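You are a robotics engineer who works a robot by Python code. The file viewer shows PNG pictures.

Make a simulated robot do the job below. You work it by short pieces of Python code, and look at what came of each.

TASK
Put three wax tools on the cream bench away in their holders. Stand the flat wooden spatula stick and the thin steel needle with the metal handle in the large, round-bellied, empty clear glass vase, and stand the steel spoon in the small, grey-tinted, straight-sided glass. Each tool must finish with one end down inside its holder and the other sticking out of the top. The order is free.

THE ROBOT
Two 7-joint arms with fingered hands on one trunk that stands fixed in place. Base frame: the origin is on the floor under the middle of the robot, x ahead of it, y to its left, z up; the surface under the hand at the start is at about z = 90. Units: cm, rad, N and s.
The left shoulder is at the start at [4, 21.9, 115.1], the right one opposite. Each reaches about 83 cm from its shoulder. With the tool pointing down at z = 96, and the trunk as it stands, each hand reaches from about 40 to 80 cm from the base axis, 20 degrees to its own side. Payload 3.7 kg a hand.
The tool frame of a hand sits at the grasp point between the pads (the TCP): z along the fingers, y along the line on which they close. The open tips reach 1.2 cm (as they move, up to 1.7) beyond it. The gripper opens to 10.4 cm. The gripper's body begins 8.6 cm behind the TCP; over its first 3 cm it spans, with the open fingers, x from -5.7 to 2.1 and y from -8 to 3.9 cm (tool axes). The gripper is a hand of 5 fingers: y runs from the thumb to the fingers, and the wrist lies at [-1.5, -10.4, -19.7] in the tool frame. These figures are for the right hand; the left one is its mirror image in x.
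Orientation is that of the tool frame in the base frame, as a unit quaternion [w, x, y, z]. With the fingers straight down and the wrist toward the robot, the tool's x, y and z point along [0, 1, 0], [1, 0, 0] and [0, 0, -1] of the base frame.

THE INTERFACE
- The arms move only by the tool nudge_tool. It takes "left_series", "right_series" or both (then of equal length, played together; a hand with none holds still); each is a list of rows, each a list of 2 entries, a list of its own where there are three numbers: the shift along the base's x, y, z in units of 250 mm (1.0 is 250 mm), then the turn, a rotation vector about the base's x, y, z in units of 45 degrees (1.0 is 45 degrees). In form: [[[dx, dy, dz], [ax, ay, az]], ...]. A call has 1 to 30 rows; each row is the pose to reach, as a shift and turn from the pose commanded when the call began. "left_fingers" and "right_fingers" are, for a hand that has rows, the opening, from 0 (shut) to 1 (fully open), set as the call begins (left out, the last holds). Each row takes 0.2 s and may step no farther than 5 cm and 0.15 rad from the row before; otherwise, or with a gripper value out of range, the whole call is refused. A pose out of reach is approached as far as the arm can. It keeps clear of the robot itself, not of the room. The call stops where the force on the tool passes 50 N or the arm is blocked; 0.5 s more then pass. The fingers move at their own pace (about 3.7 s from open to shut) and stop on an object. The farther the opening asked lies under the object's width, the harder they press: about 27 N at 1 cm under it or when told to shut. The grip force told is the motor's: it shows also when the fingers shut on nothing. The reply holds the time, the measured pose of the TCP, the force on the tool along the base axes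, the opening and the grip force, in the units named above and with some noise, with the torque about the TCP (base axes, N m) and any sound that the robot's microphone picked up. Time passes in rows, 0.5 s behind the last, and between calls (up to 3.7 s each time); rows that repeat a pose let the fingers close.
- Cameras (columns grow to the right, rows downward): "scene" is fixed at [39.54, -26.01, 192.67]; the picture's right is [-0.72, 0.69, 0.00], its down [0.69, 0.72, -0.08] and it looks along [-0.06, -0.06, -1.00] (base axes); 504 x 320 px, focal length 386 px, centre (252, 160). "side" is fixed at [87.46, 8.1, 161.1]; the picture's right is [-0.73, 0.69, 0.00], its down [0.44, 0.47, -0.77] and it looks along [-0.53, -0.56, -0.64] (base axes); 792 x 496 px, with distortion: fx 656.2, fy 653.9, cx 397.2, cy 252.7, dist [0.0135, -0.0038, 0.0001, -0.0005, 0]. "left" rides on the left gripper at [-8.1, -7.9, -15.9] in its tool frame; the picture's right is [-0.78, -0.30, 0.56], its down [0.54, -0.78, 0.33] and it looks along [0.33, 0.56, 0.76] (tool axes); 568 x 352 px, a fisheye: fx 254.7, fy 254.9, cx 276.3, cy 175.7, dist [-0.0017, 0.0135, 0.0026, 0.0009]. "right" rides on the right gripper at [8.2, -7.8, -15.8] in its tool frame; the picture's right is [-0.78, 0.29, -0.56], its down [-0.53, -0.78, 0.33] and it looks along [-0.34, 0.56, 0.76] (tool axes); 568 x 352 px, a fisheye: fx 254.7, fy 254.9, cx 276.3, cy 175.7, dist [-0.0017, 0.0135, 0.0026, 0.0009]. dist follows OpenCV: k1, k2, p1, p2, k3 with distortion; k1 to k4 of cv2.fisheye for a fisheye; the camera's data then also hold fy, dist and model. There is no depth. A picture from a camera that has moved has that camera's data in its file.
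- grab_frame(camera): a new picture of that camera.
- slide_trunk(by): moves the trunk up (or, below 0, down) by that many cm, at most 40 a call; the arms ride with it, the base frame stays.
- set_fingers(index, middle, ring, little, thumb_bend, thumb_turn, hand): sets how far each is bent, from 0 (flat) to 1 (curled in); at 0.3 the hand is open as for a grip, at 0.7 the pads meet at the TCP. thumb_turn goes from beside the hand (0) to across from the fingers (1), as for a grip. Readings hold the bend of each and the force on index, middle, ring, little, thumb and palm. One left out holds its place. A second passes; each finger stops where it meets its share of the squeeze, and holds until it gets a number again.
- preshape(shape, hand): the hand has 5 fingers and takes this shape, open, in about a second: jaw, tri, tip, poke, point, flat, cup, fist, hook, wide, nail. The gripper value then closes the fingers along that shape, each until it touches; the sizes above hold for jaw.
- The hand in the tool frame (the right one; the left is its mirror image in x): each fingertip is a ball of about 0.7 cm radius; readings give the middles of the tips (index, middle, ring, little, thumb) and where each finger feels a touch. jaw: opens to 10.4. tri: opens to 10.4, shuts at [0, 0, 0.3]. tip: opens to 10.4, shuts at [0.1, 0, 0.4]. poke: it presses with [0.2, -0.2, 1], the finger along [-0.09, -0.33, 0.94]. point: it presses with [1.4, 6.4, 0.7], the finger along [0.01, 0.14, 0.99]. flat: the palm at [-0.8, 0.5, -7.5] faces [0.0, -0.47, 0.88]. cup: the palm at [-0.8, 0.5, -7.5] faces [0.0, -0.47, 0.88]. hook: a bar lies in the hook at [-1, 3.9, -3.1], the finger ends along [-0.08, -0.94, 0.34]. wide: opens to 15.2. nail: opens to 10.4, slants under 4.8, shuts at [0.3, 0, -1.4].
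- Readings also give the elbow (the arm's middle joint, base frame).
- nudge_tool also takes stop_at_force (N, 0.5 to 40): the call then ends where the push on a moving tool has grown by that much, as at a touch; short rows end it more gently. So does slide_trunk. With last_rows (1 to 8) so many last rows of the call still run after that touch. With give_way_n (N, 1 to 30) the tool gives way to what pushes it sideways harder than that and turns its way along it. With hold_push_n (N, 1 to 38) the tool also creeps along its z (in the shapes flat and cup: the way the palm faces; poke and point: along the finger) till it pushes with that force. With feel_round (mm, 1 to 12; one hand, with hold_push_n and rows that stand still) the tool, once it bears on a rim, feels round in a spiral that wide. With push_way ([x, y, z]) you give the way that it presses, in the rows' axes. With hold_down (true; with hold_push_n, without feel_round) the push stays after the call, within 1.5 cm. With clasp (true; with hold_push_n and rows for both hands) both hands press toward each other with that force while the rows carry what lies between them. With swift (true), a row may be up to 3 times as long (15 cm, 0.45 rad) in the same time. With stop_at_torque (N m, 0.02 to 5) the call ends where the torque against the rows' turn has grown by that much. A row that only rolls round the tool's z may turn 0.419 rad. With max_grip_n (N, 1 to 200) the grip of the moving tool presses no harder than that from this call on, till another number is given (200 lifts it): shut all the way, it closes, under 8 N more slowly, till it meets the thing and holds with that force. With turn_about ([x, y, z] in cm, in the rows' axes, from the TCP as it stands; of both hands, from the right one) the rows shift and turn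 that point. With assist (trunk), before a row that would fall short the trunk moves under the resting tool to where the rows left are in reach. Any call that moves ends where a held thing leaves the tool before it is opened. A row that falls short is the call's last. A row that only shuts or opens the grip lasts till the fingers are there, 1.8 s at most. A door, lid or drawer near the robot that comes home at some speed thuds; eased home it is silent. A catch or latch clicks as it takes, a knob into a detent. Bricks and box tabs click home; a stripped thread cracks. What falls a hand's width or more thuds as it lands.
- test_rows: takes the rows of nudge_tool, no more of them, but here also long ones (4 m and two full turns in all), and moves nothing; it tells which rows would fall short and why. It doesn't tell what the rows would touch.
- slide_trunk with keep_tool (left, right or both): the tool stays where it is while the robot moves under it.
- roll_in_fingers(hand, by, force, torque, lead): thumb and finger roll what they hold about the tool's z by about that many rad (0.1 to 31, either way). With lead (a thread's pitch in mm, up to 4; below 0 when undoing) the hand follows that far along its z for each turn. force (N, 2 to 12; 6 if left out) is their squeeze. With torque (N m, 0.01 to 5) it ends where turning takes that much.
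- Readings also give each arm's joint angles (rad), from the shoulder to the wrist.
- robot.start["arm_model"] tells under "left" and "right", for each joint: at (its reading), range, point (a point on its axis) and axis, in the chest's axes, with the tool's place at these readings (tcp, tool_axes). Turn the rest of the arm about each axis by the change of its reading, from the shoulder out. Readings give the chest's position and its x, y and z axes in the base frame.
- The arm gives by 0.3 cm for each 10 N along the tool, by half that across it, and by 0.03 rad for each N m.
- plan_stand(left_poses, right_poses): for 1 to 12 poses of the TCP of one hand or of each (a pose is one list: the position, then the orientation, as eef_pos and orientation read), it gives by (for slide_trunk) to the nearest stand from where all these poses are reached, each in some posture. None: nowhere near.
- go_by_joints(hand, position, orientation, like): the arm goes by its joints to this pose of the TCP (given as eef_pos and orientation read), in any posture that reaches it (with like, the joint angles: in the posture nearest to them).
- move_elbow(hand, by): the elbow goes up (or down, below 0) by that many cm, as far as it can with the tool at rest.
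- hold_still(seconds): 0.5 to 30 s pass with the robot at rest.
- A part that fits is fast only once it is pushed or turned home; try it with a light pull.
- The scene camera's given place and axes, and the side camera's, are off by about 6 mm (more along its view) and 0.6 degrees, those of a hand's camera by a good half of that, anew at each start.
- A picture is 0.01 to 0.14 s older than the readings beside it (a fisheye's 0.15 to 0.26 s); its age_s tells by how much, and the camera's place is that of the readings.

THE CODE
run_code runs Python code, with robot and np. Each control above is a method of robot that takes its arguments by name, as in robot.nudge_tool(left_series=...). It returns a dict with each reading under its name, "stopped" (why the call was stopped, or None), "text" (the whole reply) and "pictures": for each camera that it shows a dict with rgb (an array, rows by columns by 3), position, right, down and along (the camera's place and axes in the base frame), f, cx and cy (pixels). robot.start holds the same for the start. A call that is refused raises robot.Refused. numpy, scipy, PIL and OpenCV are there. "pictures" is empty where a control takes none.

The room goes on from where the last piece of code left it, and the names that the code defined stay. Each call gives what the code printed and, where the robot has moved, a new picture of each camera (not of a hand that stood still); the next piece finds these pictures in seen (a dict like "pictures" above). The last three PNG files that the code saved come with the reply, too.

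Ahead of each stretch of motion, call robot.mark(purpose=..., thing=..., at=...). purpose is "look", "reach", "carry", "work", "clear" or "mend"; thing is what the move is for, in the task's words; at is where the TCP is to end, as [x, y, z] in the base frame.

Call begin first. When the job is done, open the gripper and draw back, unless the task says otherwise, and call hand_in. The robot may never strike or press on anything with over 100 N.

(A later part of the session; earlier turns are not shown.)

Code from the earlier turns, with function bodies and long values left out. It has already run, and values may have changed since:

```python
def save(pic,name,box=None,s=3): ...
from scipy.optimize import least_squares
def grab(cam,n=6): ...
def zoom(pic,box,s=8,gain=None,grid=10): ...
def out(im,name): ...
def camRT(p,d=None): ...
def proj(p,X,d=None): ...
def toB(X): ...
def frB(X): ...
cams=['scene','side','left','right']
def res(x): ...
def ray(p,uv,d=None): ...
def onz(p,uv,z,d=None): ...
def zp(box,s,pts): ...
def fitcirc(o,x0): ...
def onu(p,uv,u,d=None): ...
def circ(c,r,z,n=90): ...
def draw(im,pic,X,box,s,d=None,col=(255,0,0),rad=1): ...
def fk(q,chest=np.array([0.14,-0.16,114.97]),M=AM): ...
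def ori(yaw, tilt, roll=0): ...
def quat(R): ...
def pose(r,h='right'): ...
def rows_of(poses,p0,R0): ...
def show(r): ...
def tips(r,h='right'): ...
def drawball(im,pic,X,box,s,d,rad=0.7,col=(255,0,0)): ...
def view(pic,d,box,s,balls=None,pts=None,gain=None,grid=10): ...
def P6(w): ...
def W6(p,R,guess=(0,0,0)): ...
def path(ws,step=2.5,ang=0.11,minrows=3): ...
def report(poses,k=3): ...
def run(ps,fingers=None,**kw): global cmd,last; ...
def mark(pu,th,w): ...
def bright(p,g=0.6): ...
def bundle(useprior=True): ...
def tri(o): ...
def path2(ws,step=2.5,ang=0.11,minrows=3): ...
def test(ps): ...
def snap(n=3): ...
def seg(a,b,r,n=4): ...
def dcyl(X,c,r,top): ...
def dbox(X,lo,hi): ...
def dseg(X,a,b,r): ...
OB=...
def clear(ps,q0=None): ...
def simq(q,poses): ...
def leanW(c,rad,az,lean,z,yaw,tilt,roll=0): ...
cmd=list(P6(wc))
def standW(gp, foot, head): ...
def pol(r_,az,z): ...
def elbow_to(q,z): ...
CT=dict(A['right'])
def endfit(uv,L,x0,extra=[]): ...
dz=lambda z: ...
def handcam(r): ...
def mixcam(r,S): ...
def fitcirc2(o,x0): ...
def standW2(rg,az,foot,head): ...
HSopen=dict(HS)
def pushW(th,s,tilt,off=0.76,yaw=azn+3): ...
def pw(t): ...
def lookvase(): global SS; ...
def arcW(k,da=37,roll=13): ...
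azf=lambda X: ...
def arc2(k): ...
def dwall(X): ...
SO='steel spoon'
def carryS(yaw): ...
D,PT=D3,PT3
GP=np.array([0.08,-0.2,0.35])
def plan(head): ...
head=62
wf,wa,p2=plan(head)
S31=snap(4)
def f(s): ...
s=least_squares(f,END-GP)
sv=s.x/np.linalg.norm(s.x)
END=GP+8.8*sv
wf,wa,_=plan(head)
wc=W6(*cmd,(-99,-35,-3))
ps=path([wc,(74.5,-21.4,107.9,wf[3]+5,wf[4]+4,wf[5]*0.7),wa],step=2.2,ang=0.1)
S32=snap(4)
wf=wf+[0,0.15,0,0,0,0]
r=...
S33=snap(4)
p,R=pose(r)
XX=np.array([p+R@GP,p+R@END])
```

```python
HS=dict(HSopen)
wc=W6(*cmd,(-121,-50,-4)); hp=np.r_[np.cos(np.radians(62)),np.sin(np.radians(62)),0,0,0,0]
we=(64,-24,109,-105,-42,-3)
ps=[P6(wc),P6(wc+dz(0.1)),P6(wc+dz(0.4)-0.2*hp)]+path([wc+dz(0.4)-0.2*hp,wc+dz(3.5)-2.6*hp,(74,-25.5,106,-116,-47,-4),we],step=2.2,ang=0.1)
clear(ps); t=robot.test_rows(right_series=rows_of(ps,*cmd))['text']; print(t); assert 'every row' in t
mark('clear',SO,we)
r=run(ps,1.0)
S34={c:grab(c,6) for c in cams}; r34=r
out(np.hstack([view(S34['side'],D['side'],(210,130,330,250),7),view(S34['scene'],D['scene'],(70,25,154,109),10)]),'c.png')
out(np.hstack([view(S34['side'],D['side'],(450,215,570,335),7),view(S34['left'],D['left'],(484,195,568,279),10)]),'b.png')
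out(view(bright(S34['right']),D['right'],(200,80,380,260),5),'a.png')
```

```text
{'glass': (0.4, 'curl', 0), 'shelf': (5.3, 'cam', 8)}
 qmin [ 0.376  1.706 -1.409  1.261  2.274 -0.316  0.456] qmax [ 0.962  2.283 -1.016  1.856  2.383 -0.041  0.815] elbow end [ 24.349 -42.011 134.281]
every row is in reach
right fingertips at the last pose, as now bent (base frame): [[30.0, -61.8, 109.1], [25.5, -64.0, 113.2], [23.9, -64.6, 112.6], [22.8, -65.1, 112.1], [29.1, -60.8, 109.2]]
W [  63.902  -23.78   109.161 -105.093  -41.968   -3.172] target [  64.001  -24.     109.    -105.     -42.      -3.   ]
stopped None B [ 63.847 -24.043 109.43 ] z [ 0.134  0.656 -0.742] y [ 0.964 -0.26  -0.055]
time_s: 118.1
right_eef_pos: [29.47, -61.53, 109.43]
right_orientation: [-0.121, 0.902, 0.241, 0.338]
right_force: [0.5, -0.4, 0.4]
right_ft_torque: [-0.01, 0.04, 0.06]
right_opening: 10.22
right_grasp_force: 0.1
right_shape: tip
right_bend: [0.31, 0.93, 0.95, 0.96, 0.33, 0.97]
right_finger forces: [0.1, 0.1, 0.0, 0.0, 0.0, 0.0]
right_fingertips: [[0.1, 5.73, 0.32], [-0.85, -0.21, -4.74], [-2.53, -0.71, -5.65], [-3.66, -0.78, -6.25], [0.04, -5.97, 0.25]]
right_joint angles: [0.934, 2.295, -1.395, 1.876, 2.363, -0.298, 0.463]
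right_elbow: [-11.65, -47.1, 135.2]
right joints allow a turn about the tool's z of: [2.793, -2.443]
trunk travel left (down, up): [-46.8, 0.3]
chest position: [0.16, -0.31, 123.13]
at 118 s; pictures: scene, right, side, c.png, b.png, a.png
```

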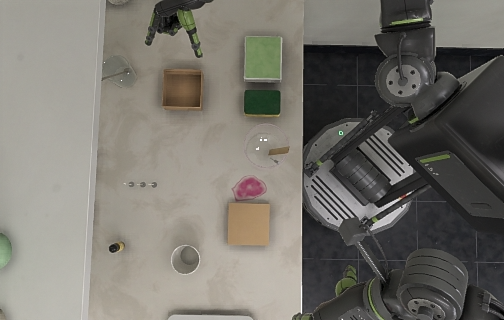

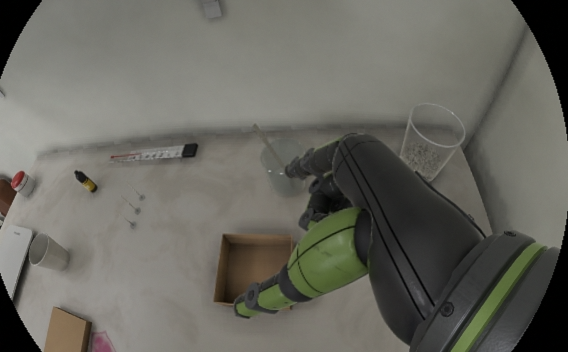

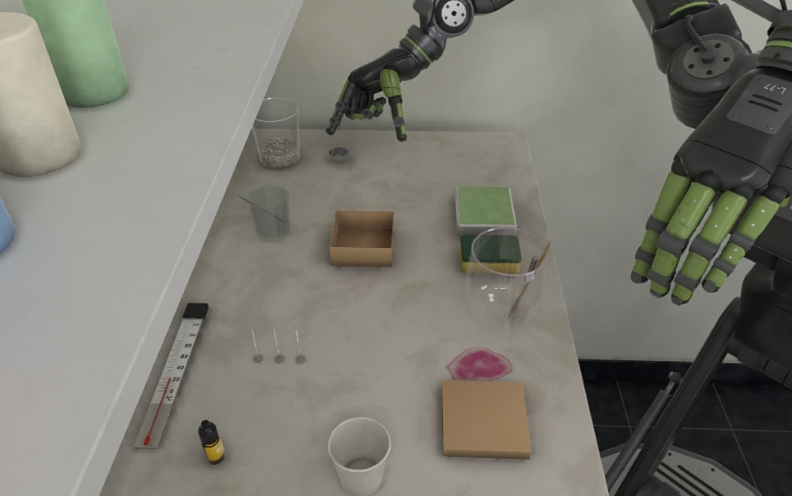

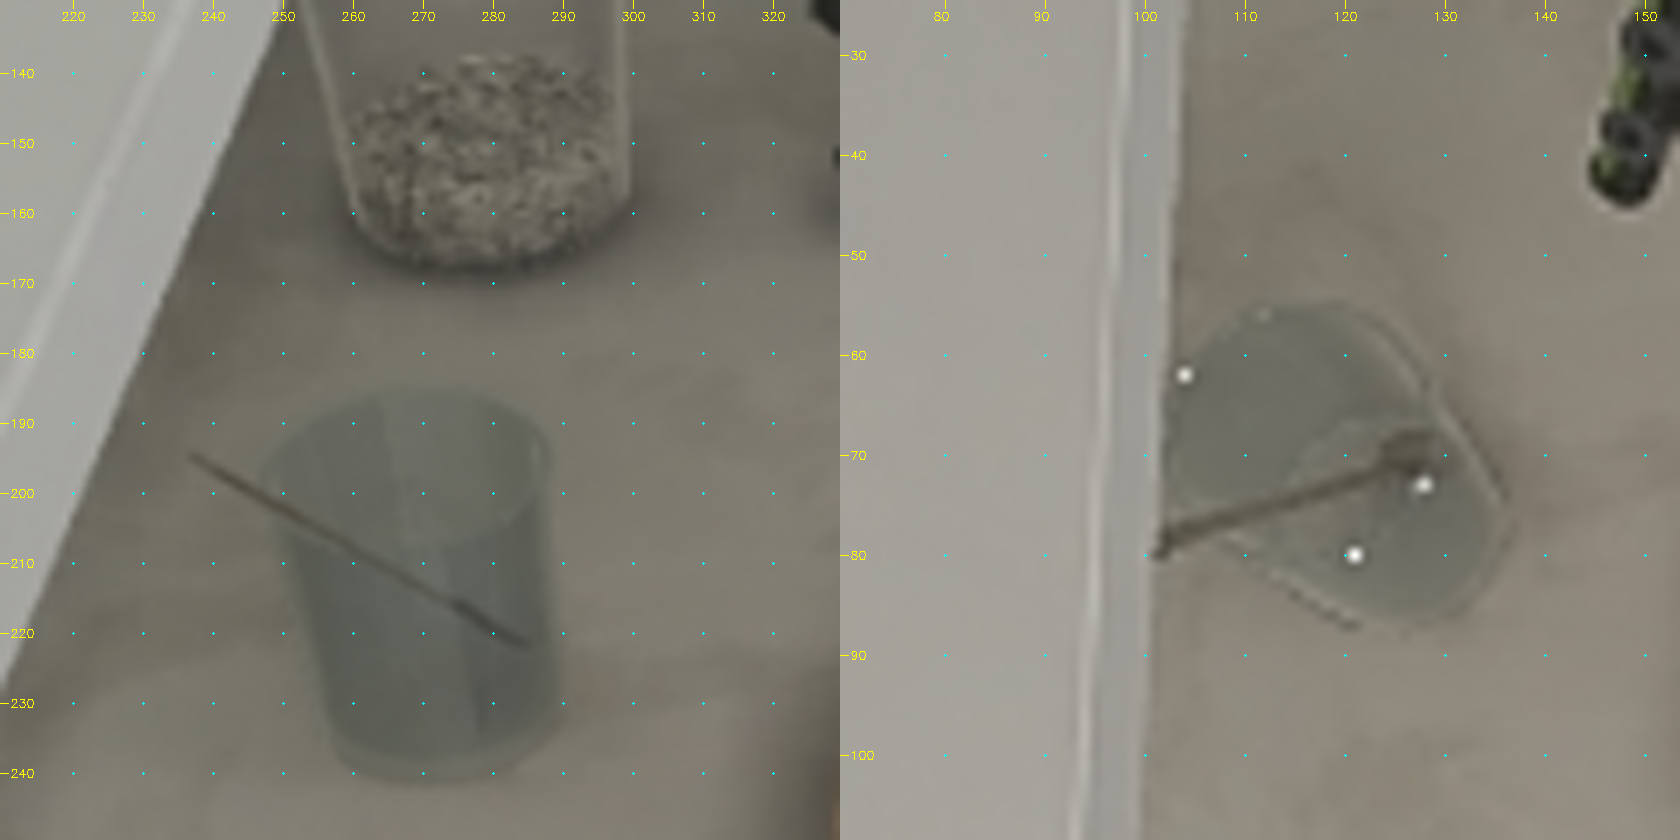

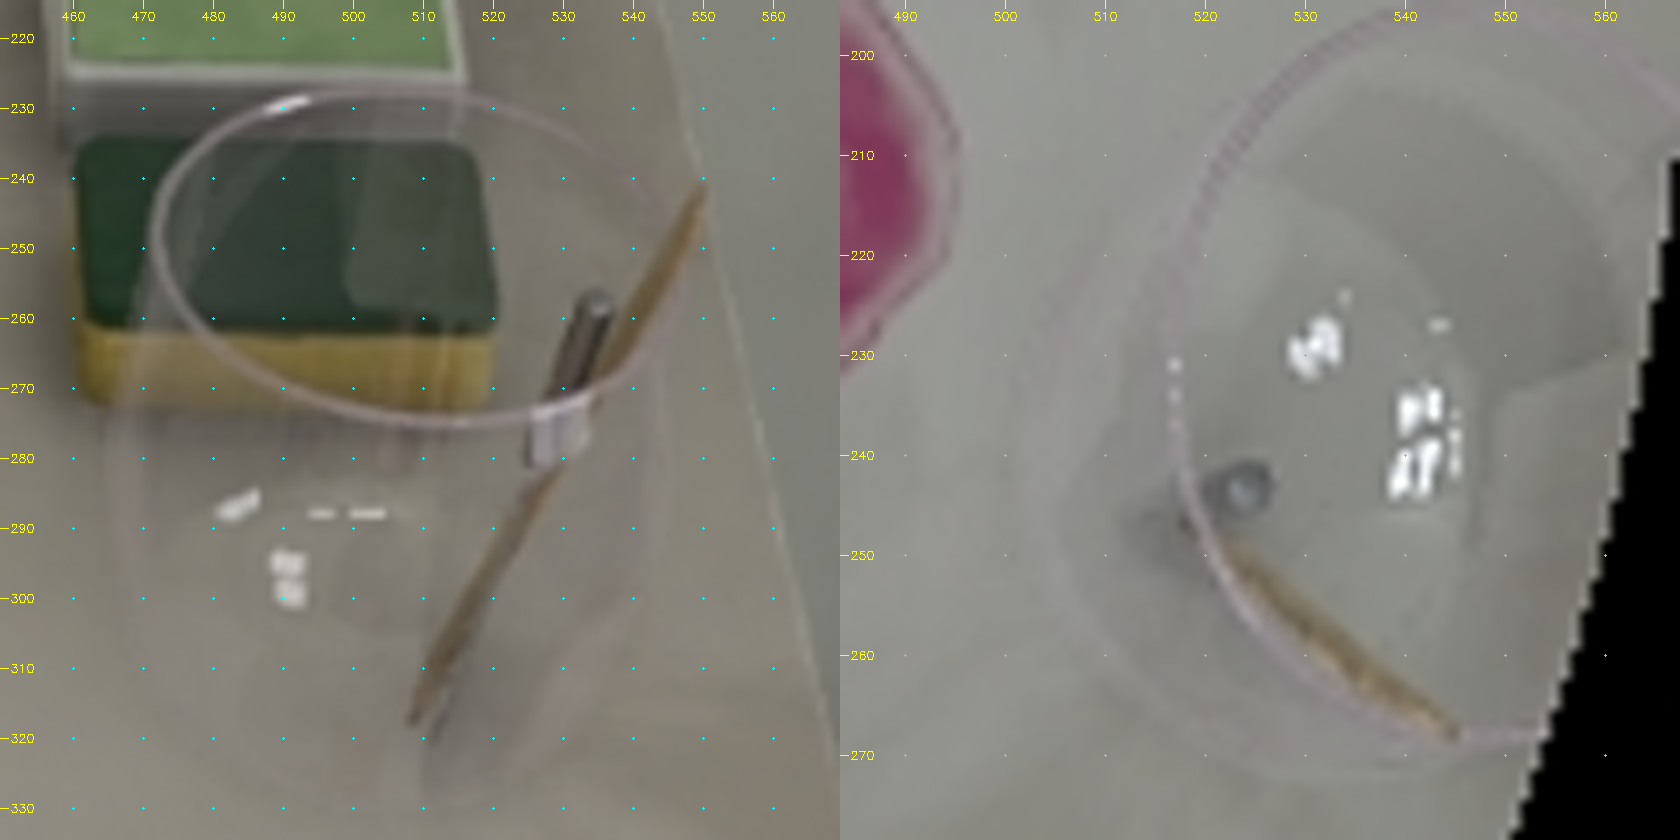

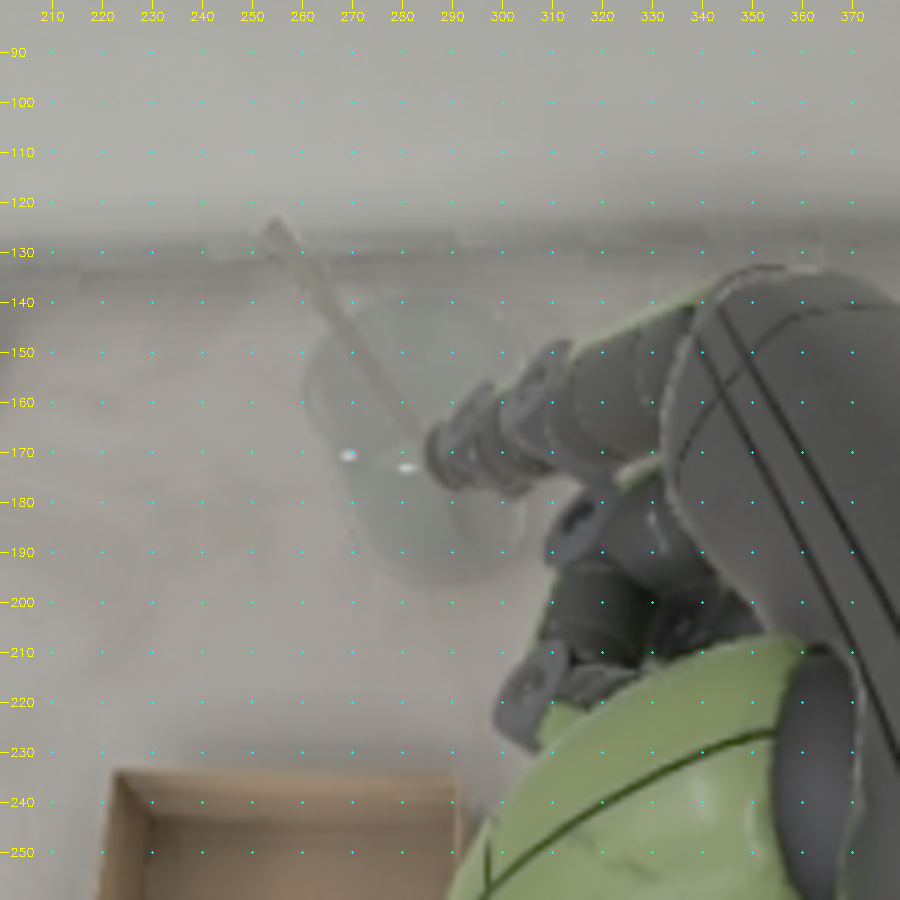

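```python
from PIL import Image
for cam in ["scene","side","right"]:
    r = robot.grab_frame(camera=cam)
    p = r["pictures"][cam]
    im = Image.fromarray(np.asarray(p["rgb"]).astype(np.uint8))
    im = im.resize((im.width*2, im.height*2), Image.LANCZOS)
    im.save(f"final_{cam}.png")
print(r["text"][:1500])
```

```text
taken
at 118 s; pictures: final_scene.png, final_side.png, final_right.png
```

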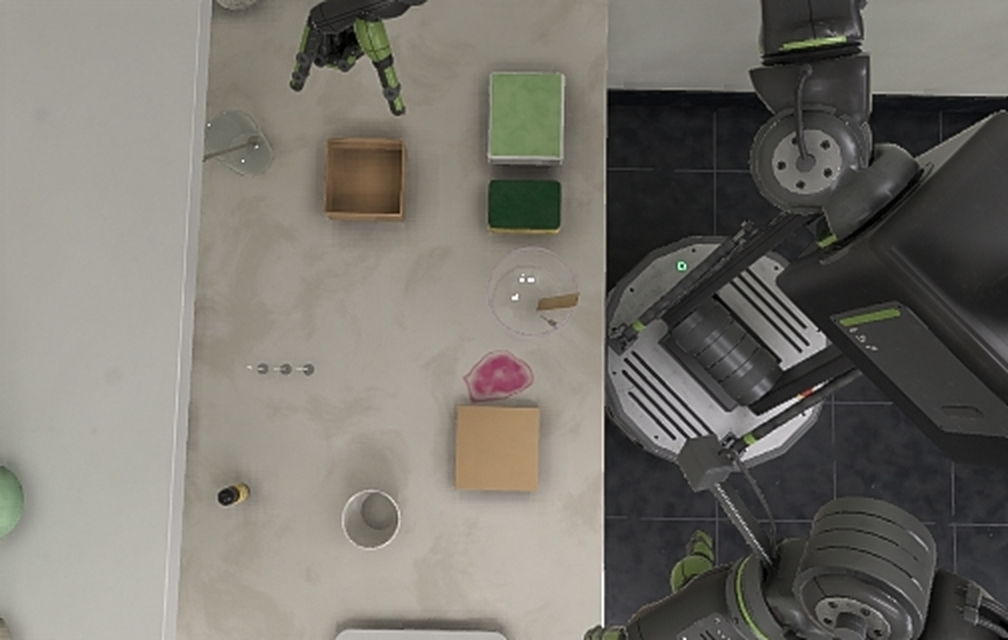

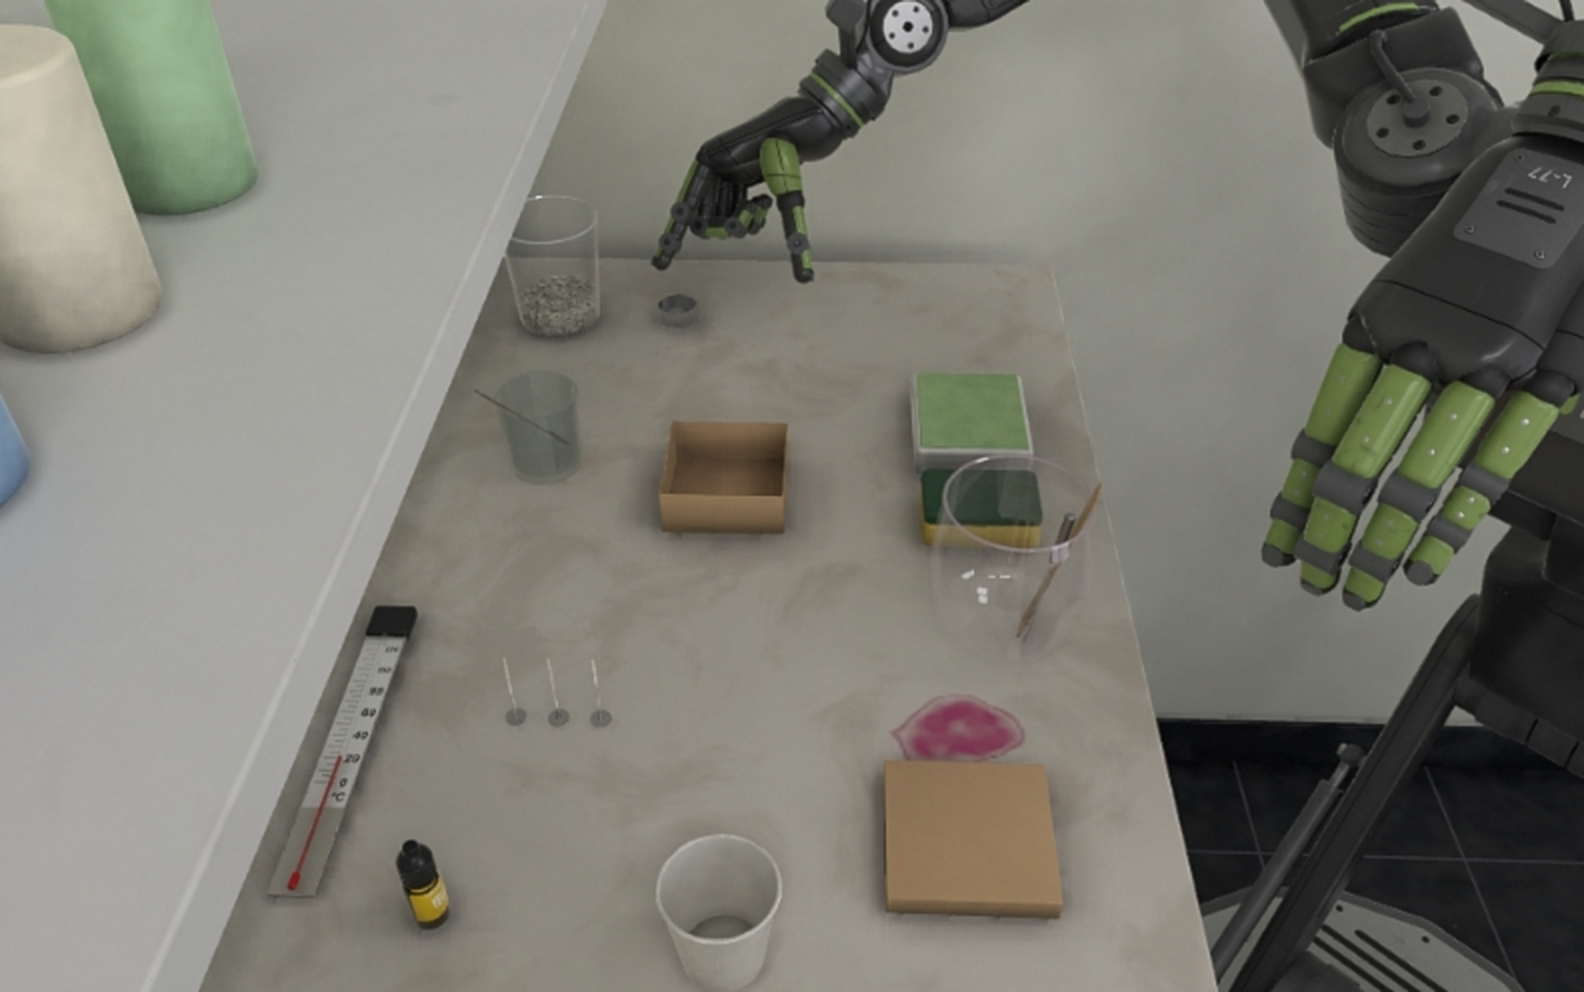

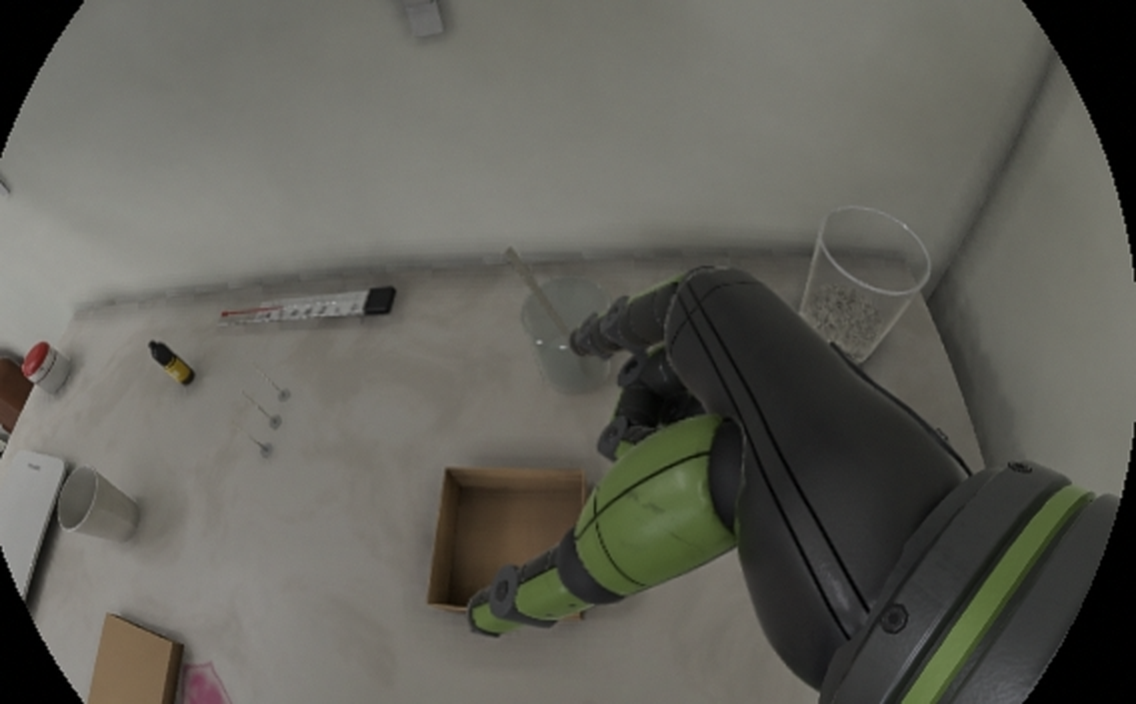

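Request:
hand_in()

```text
Handed in.
```

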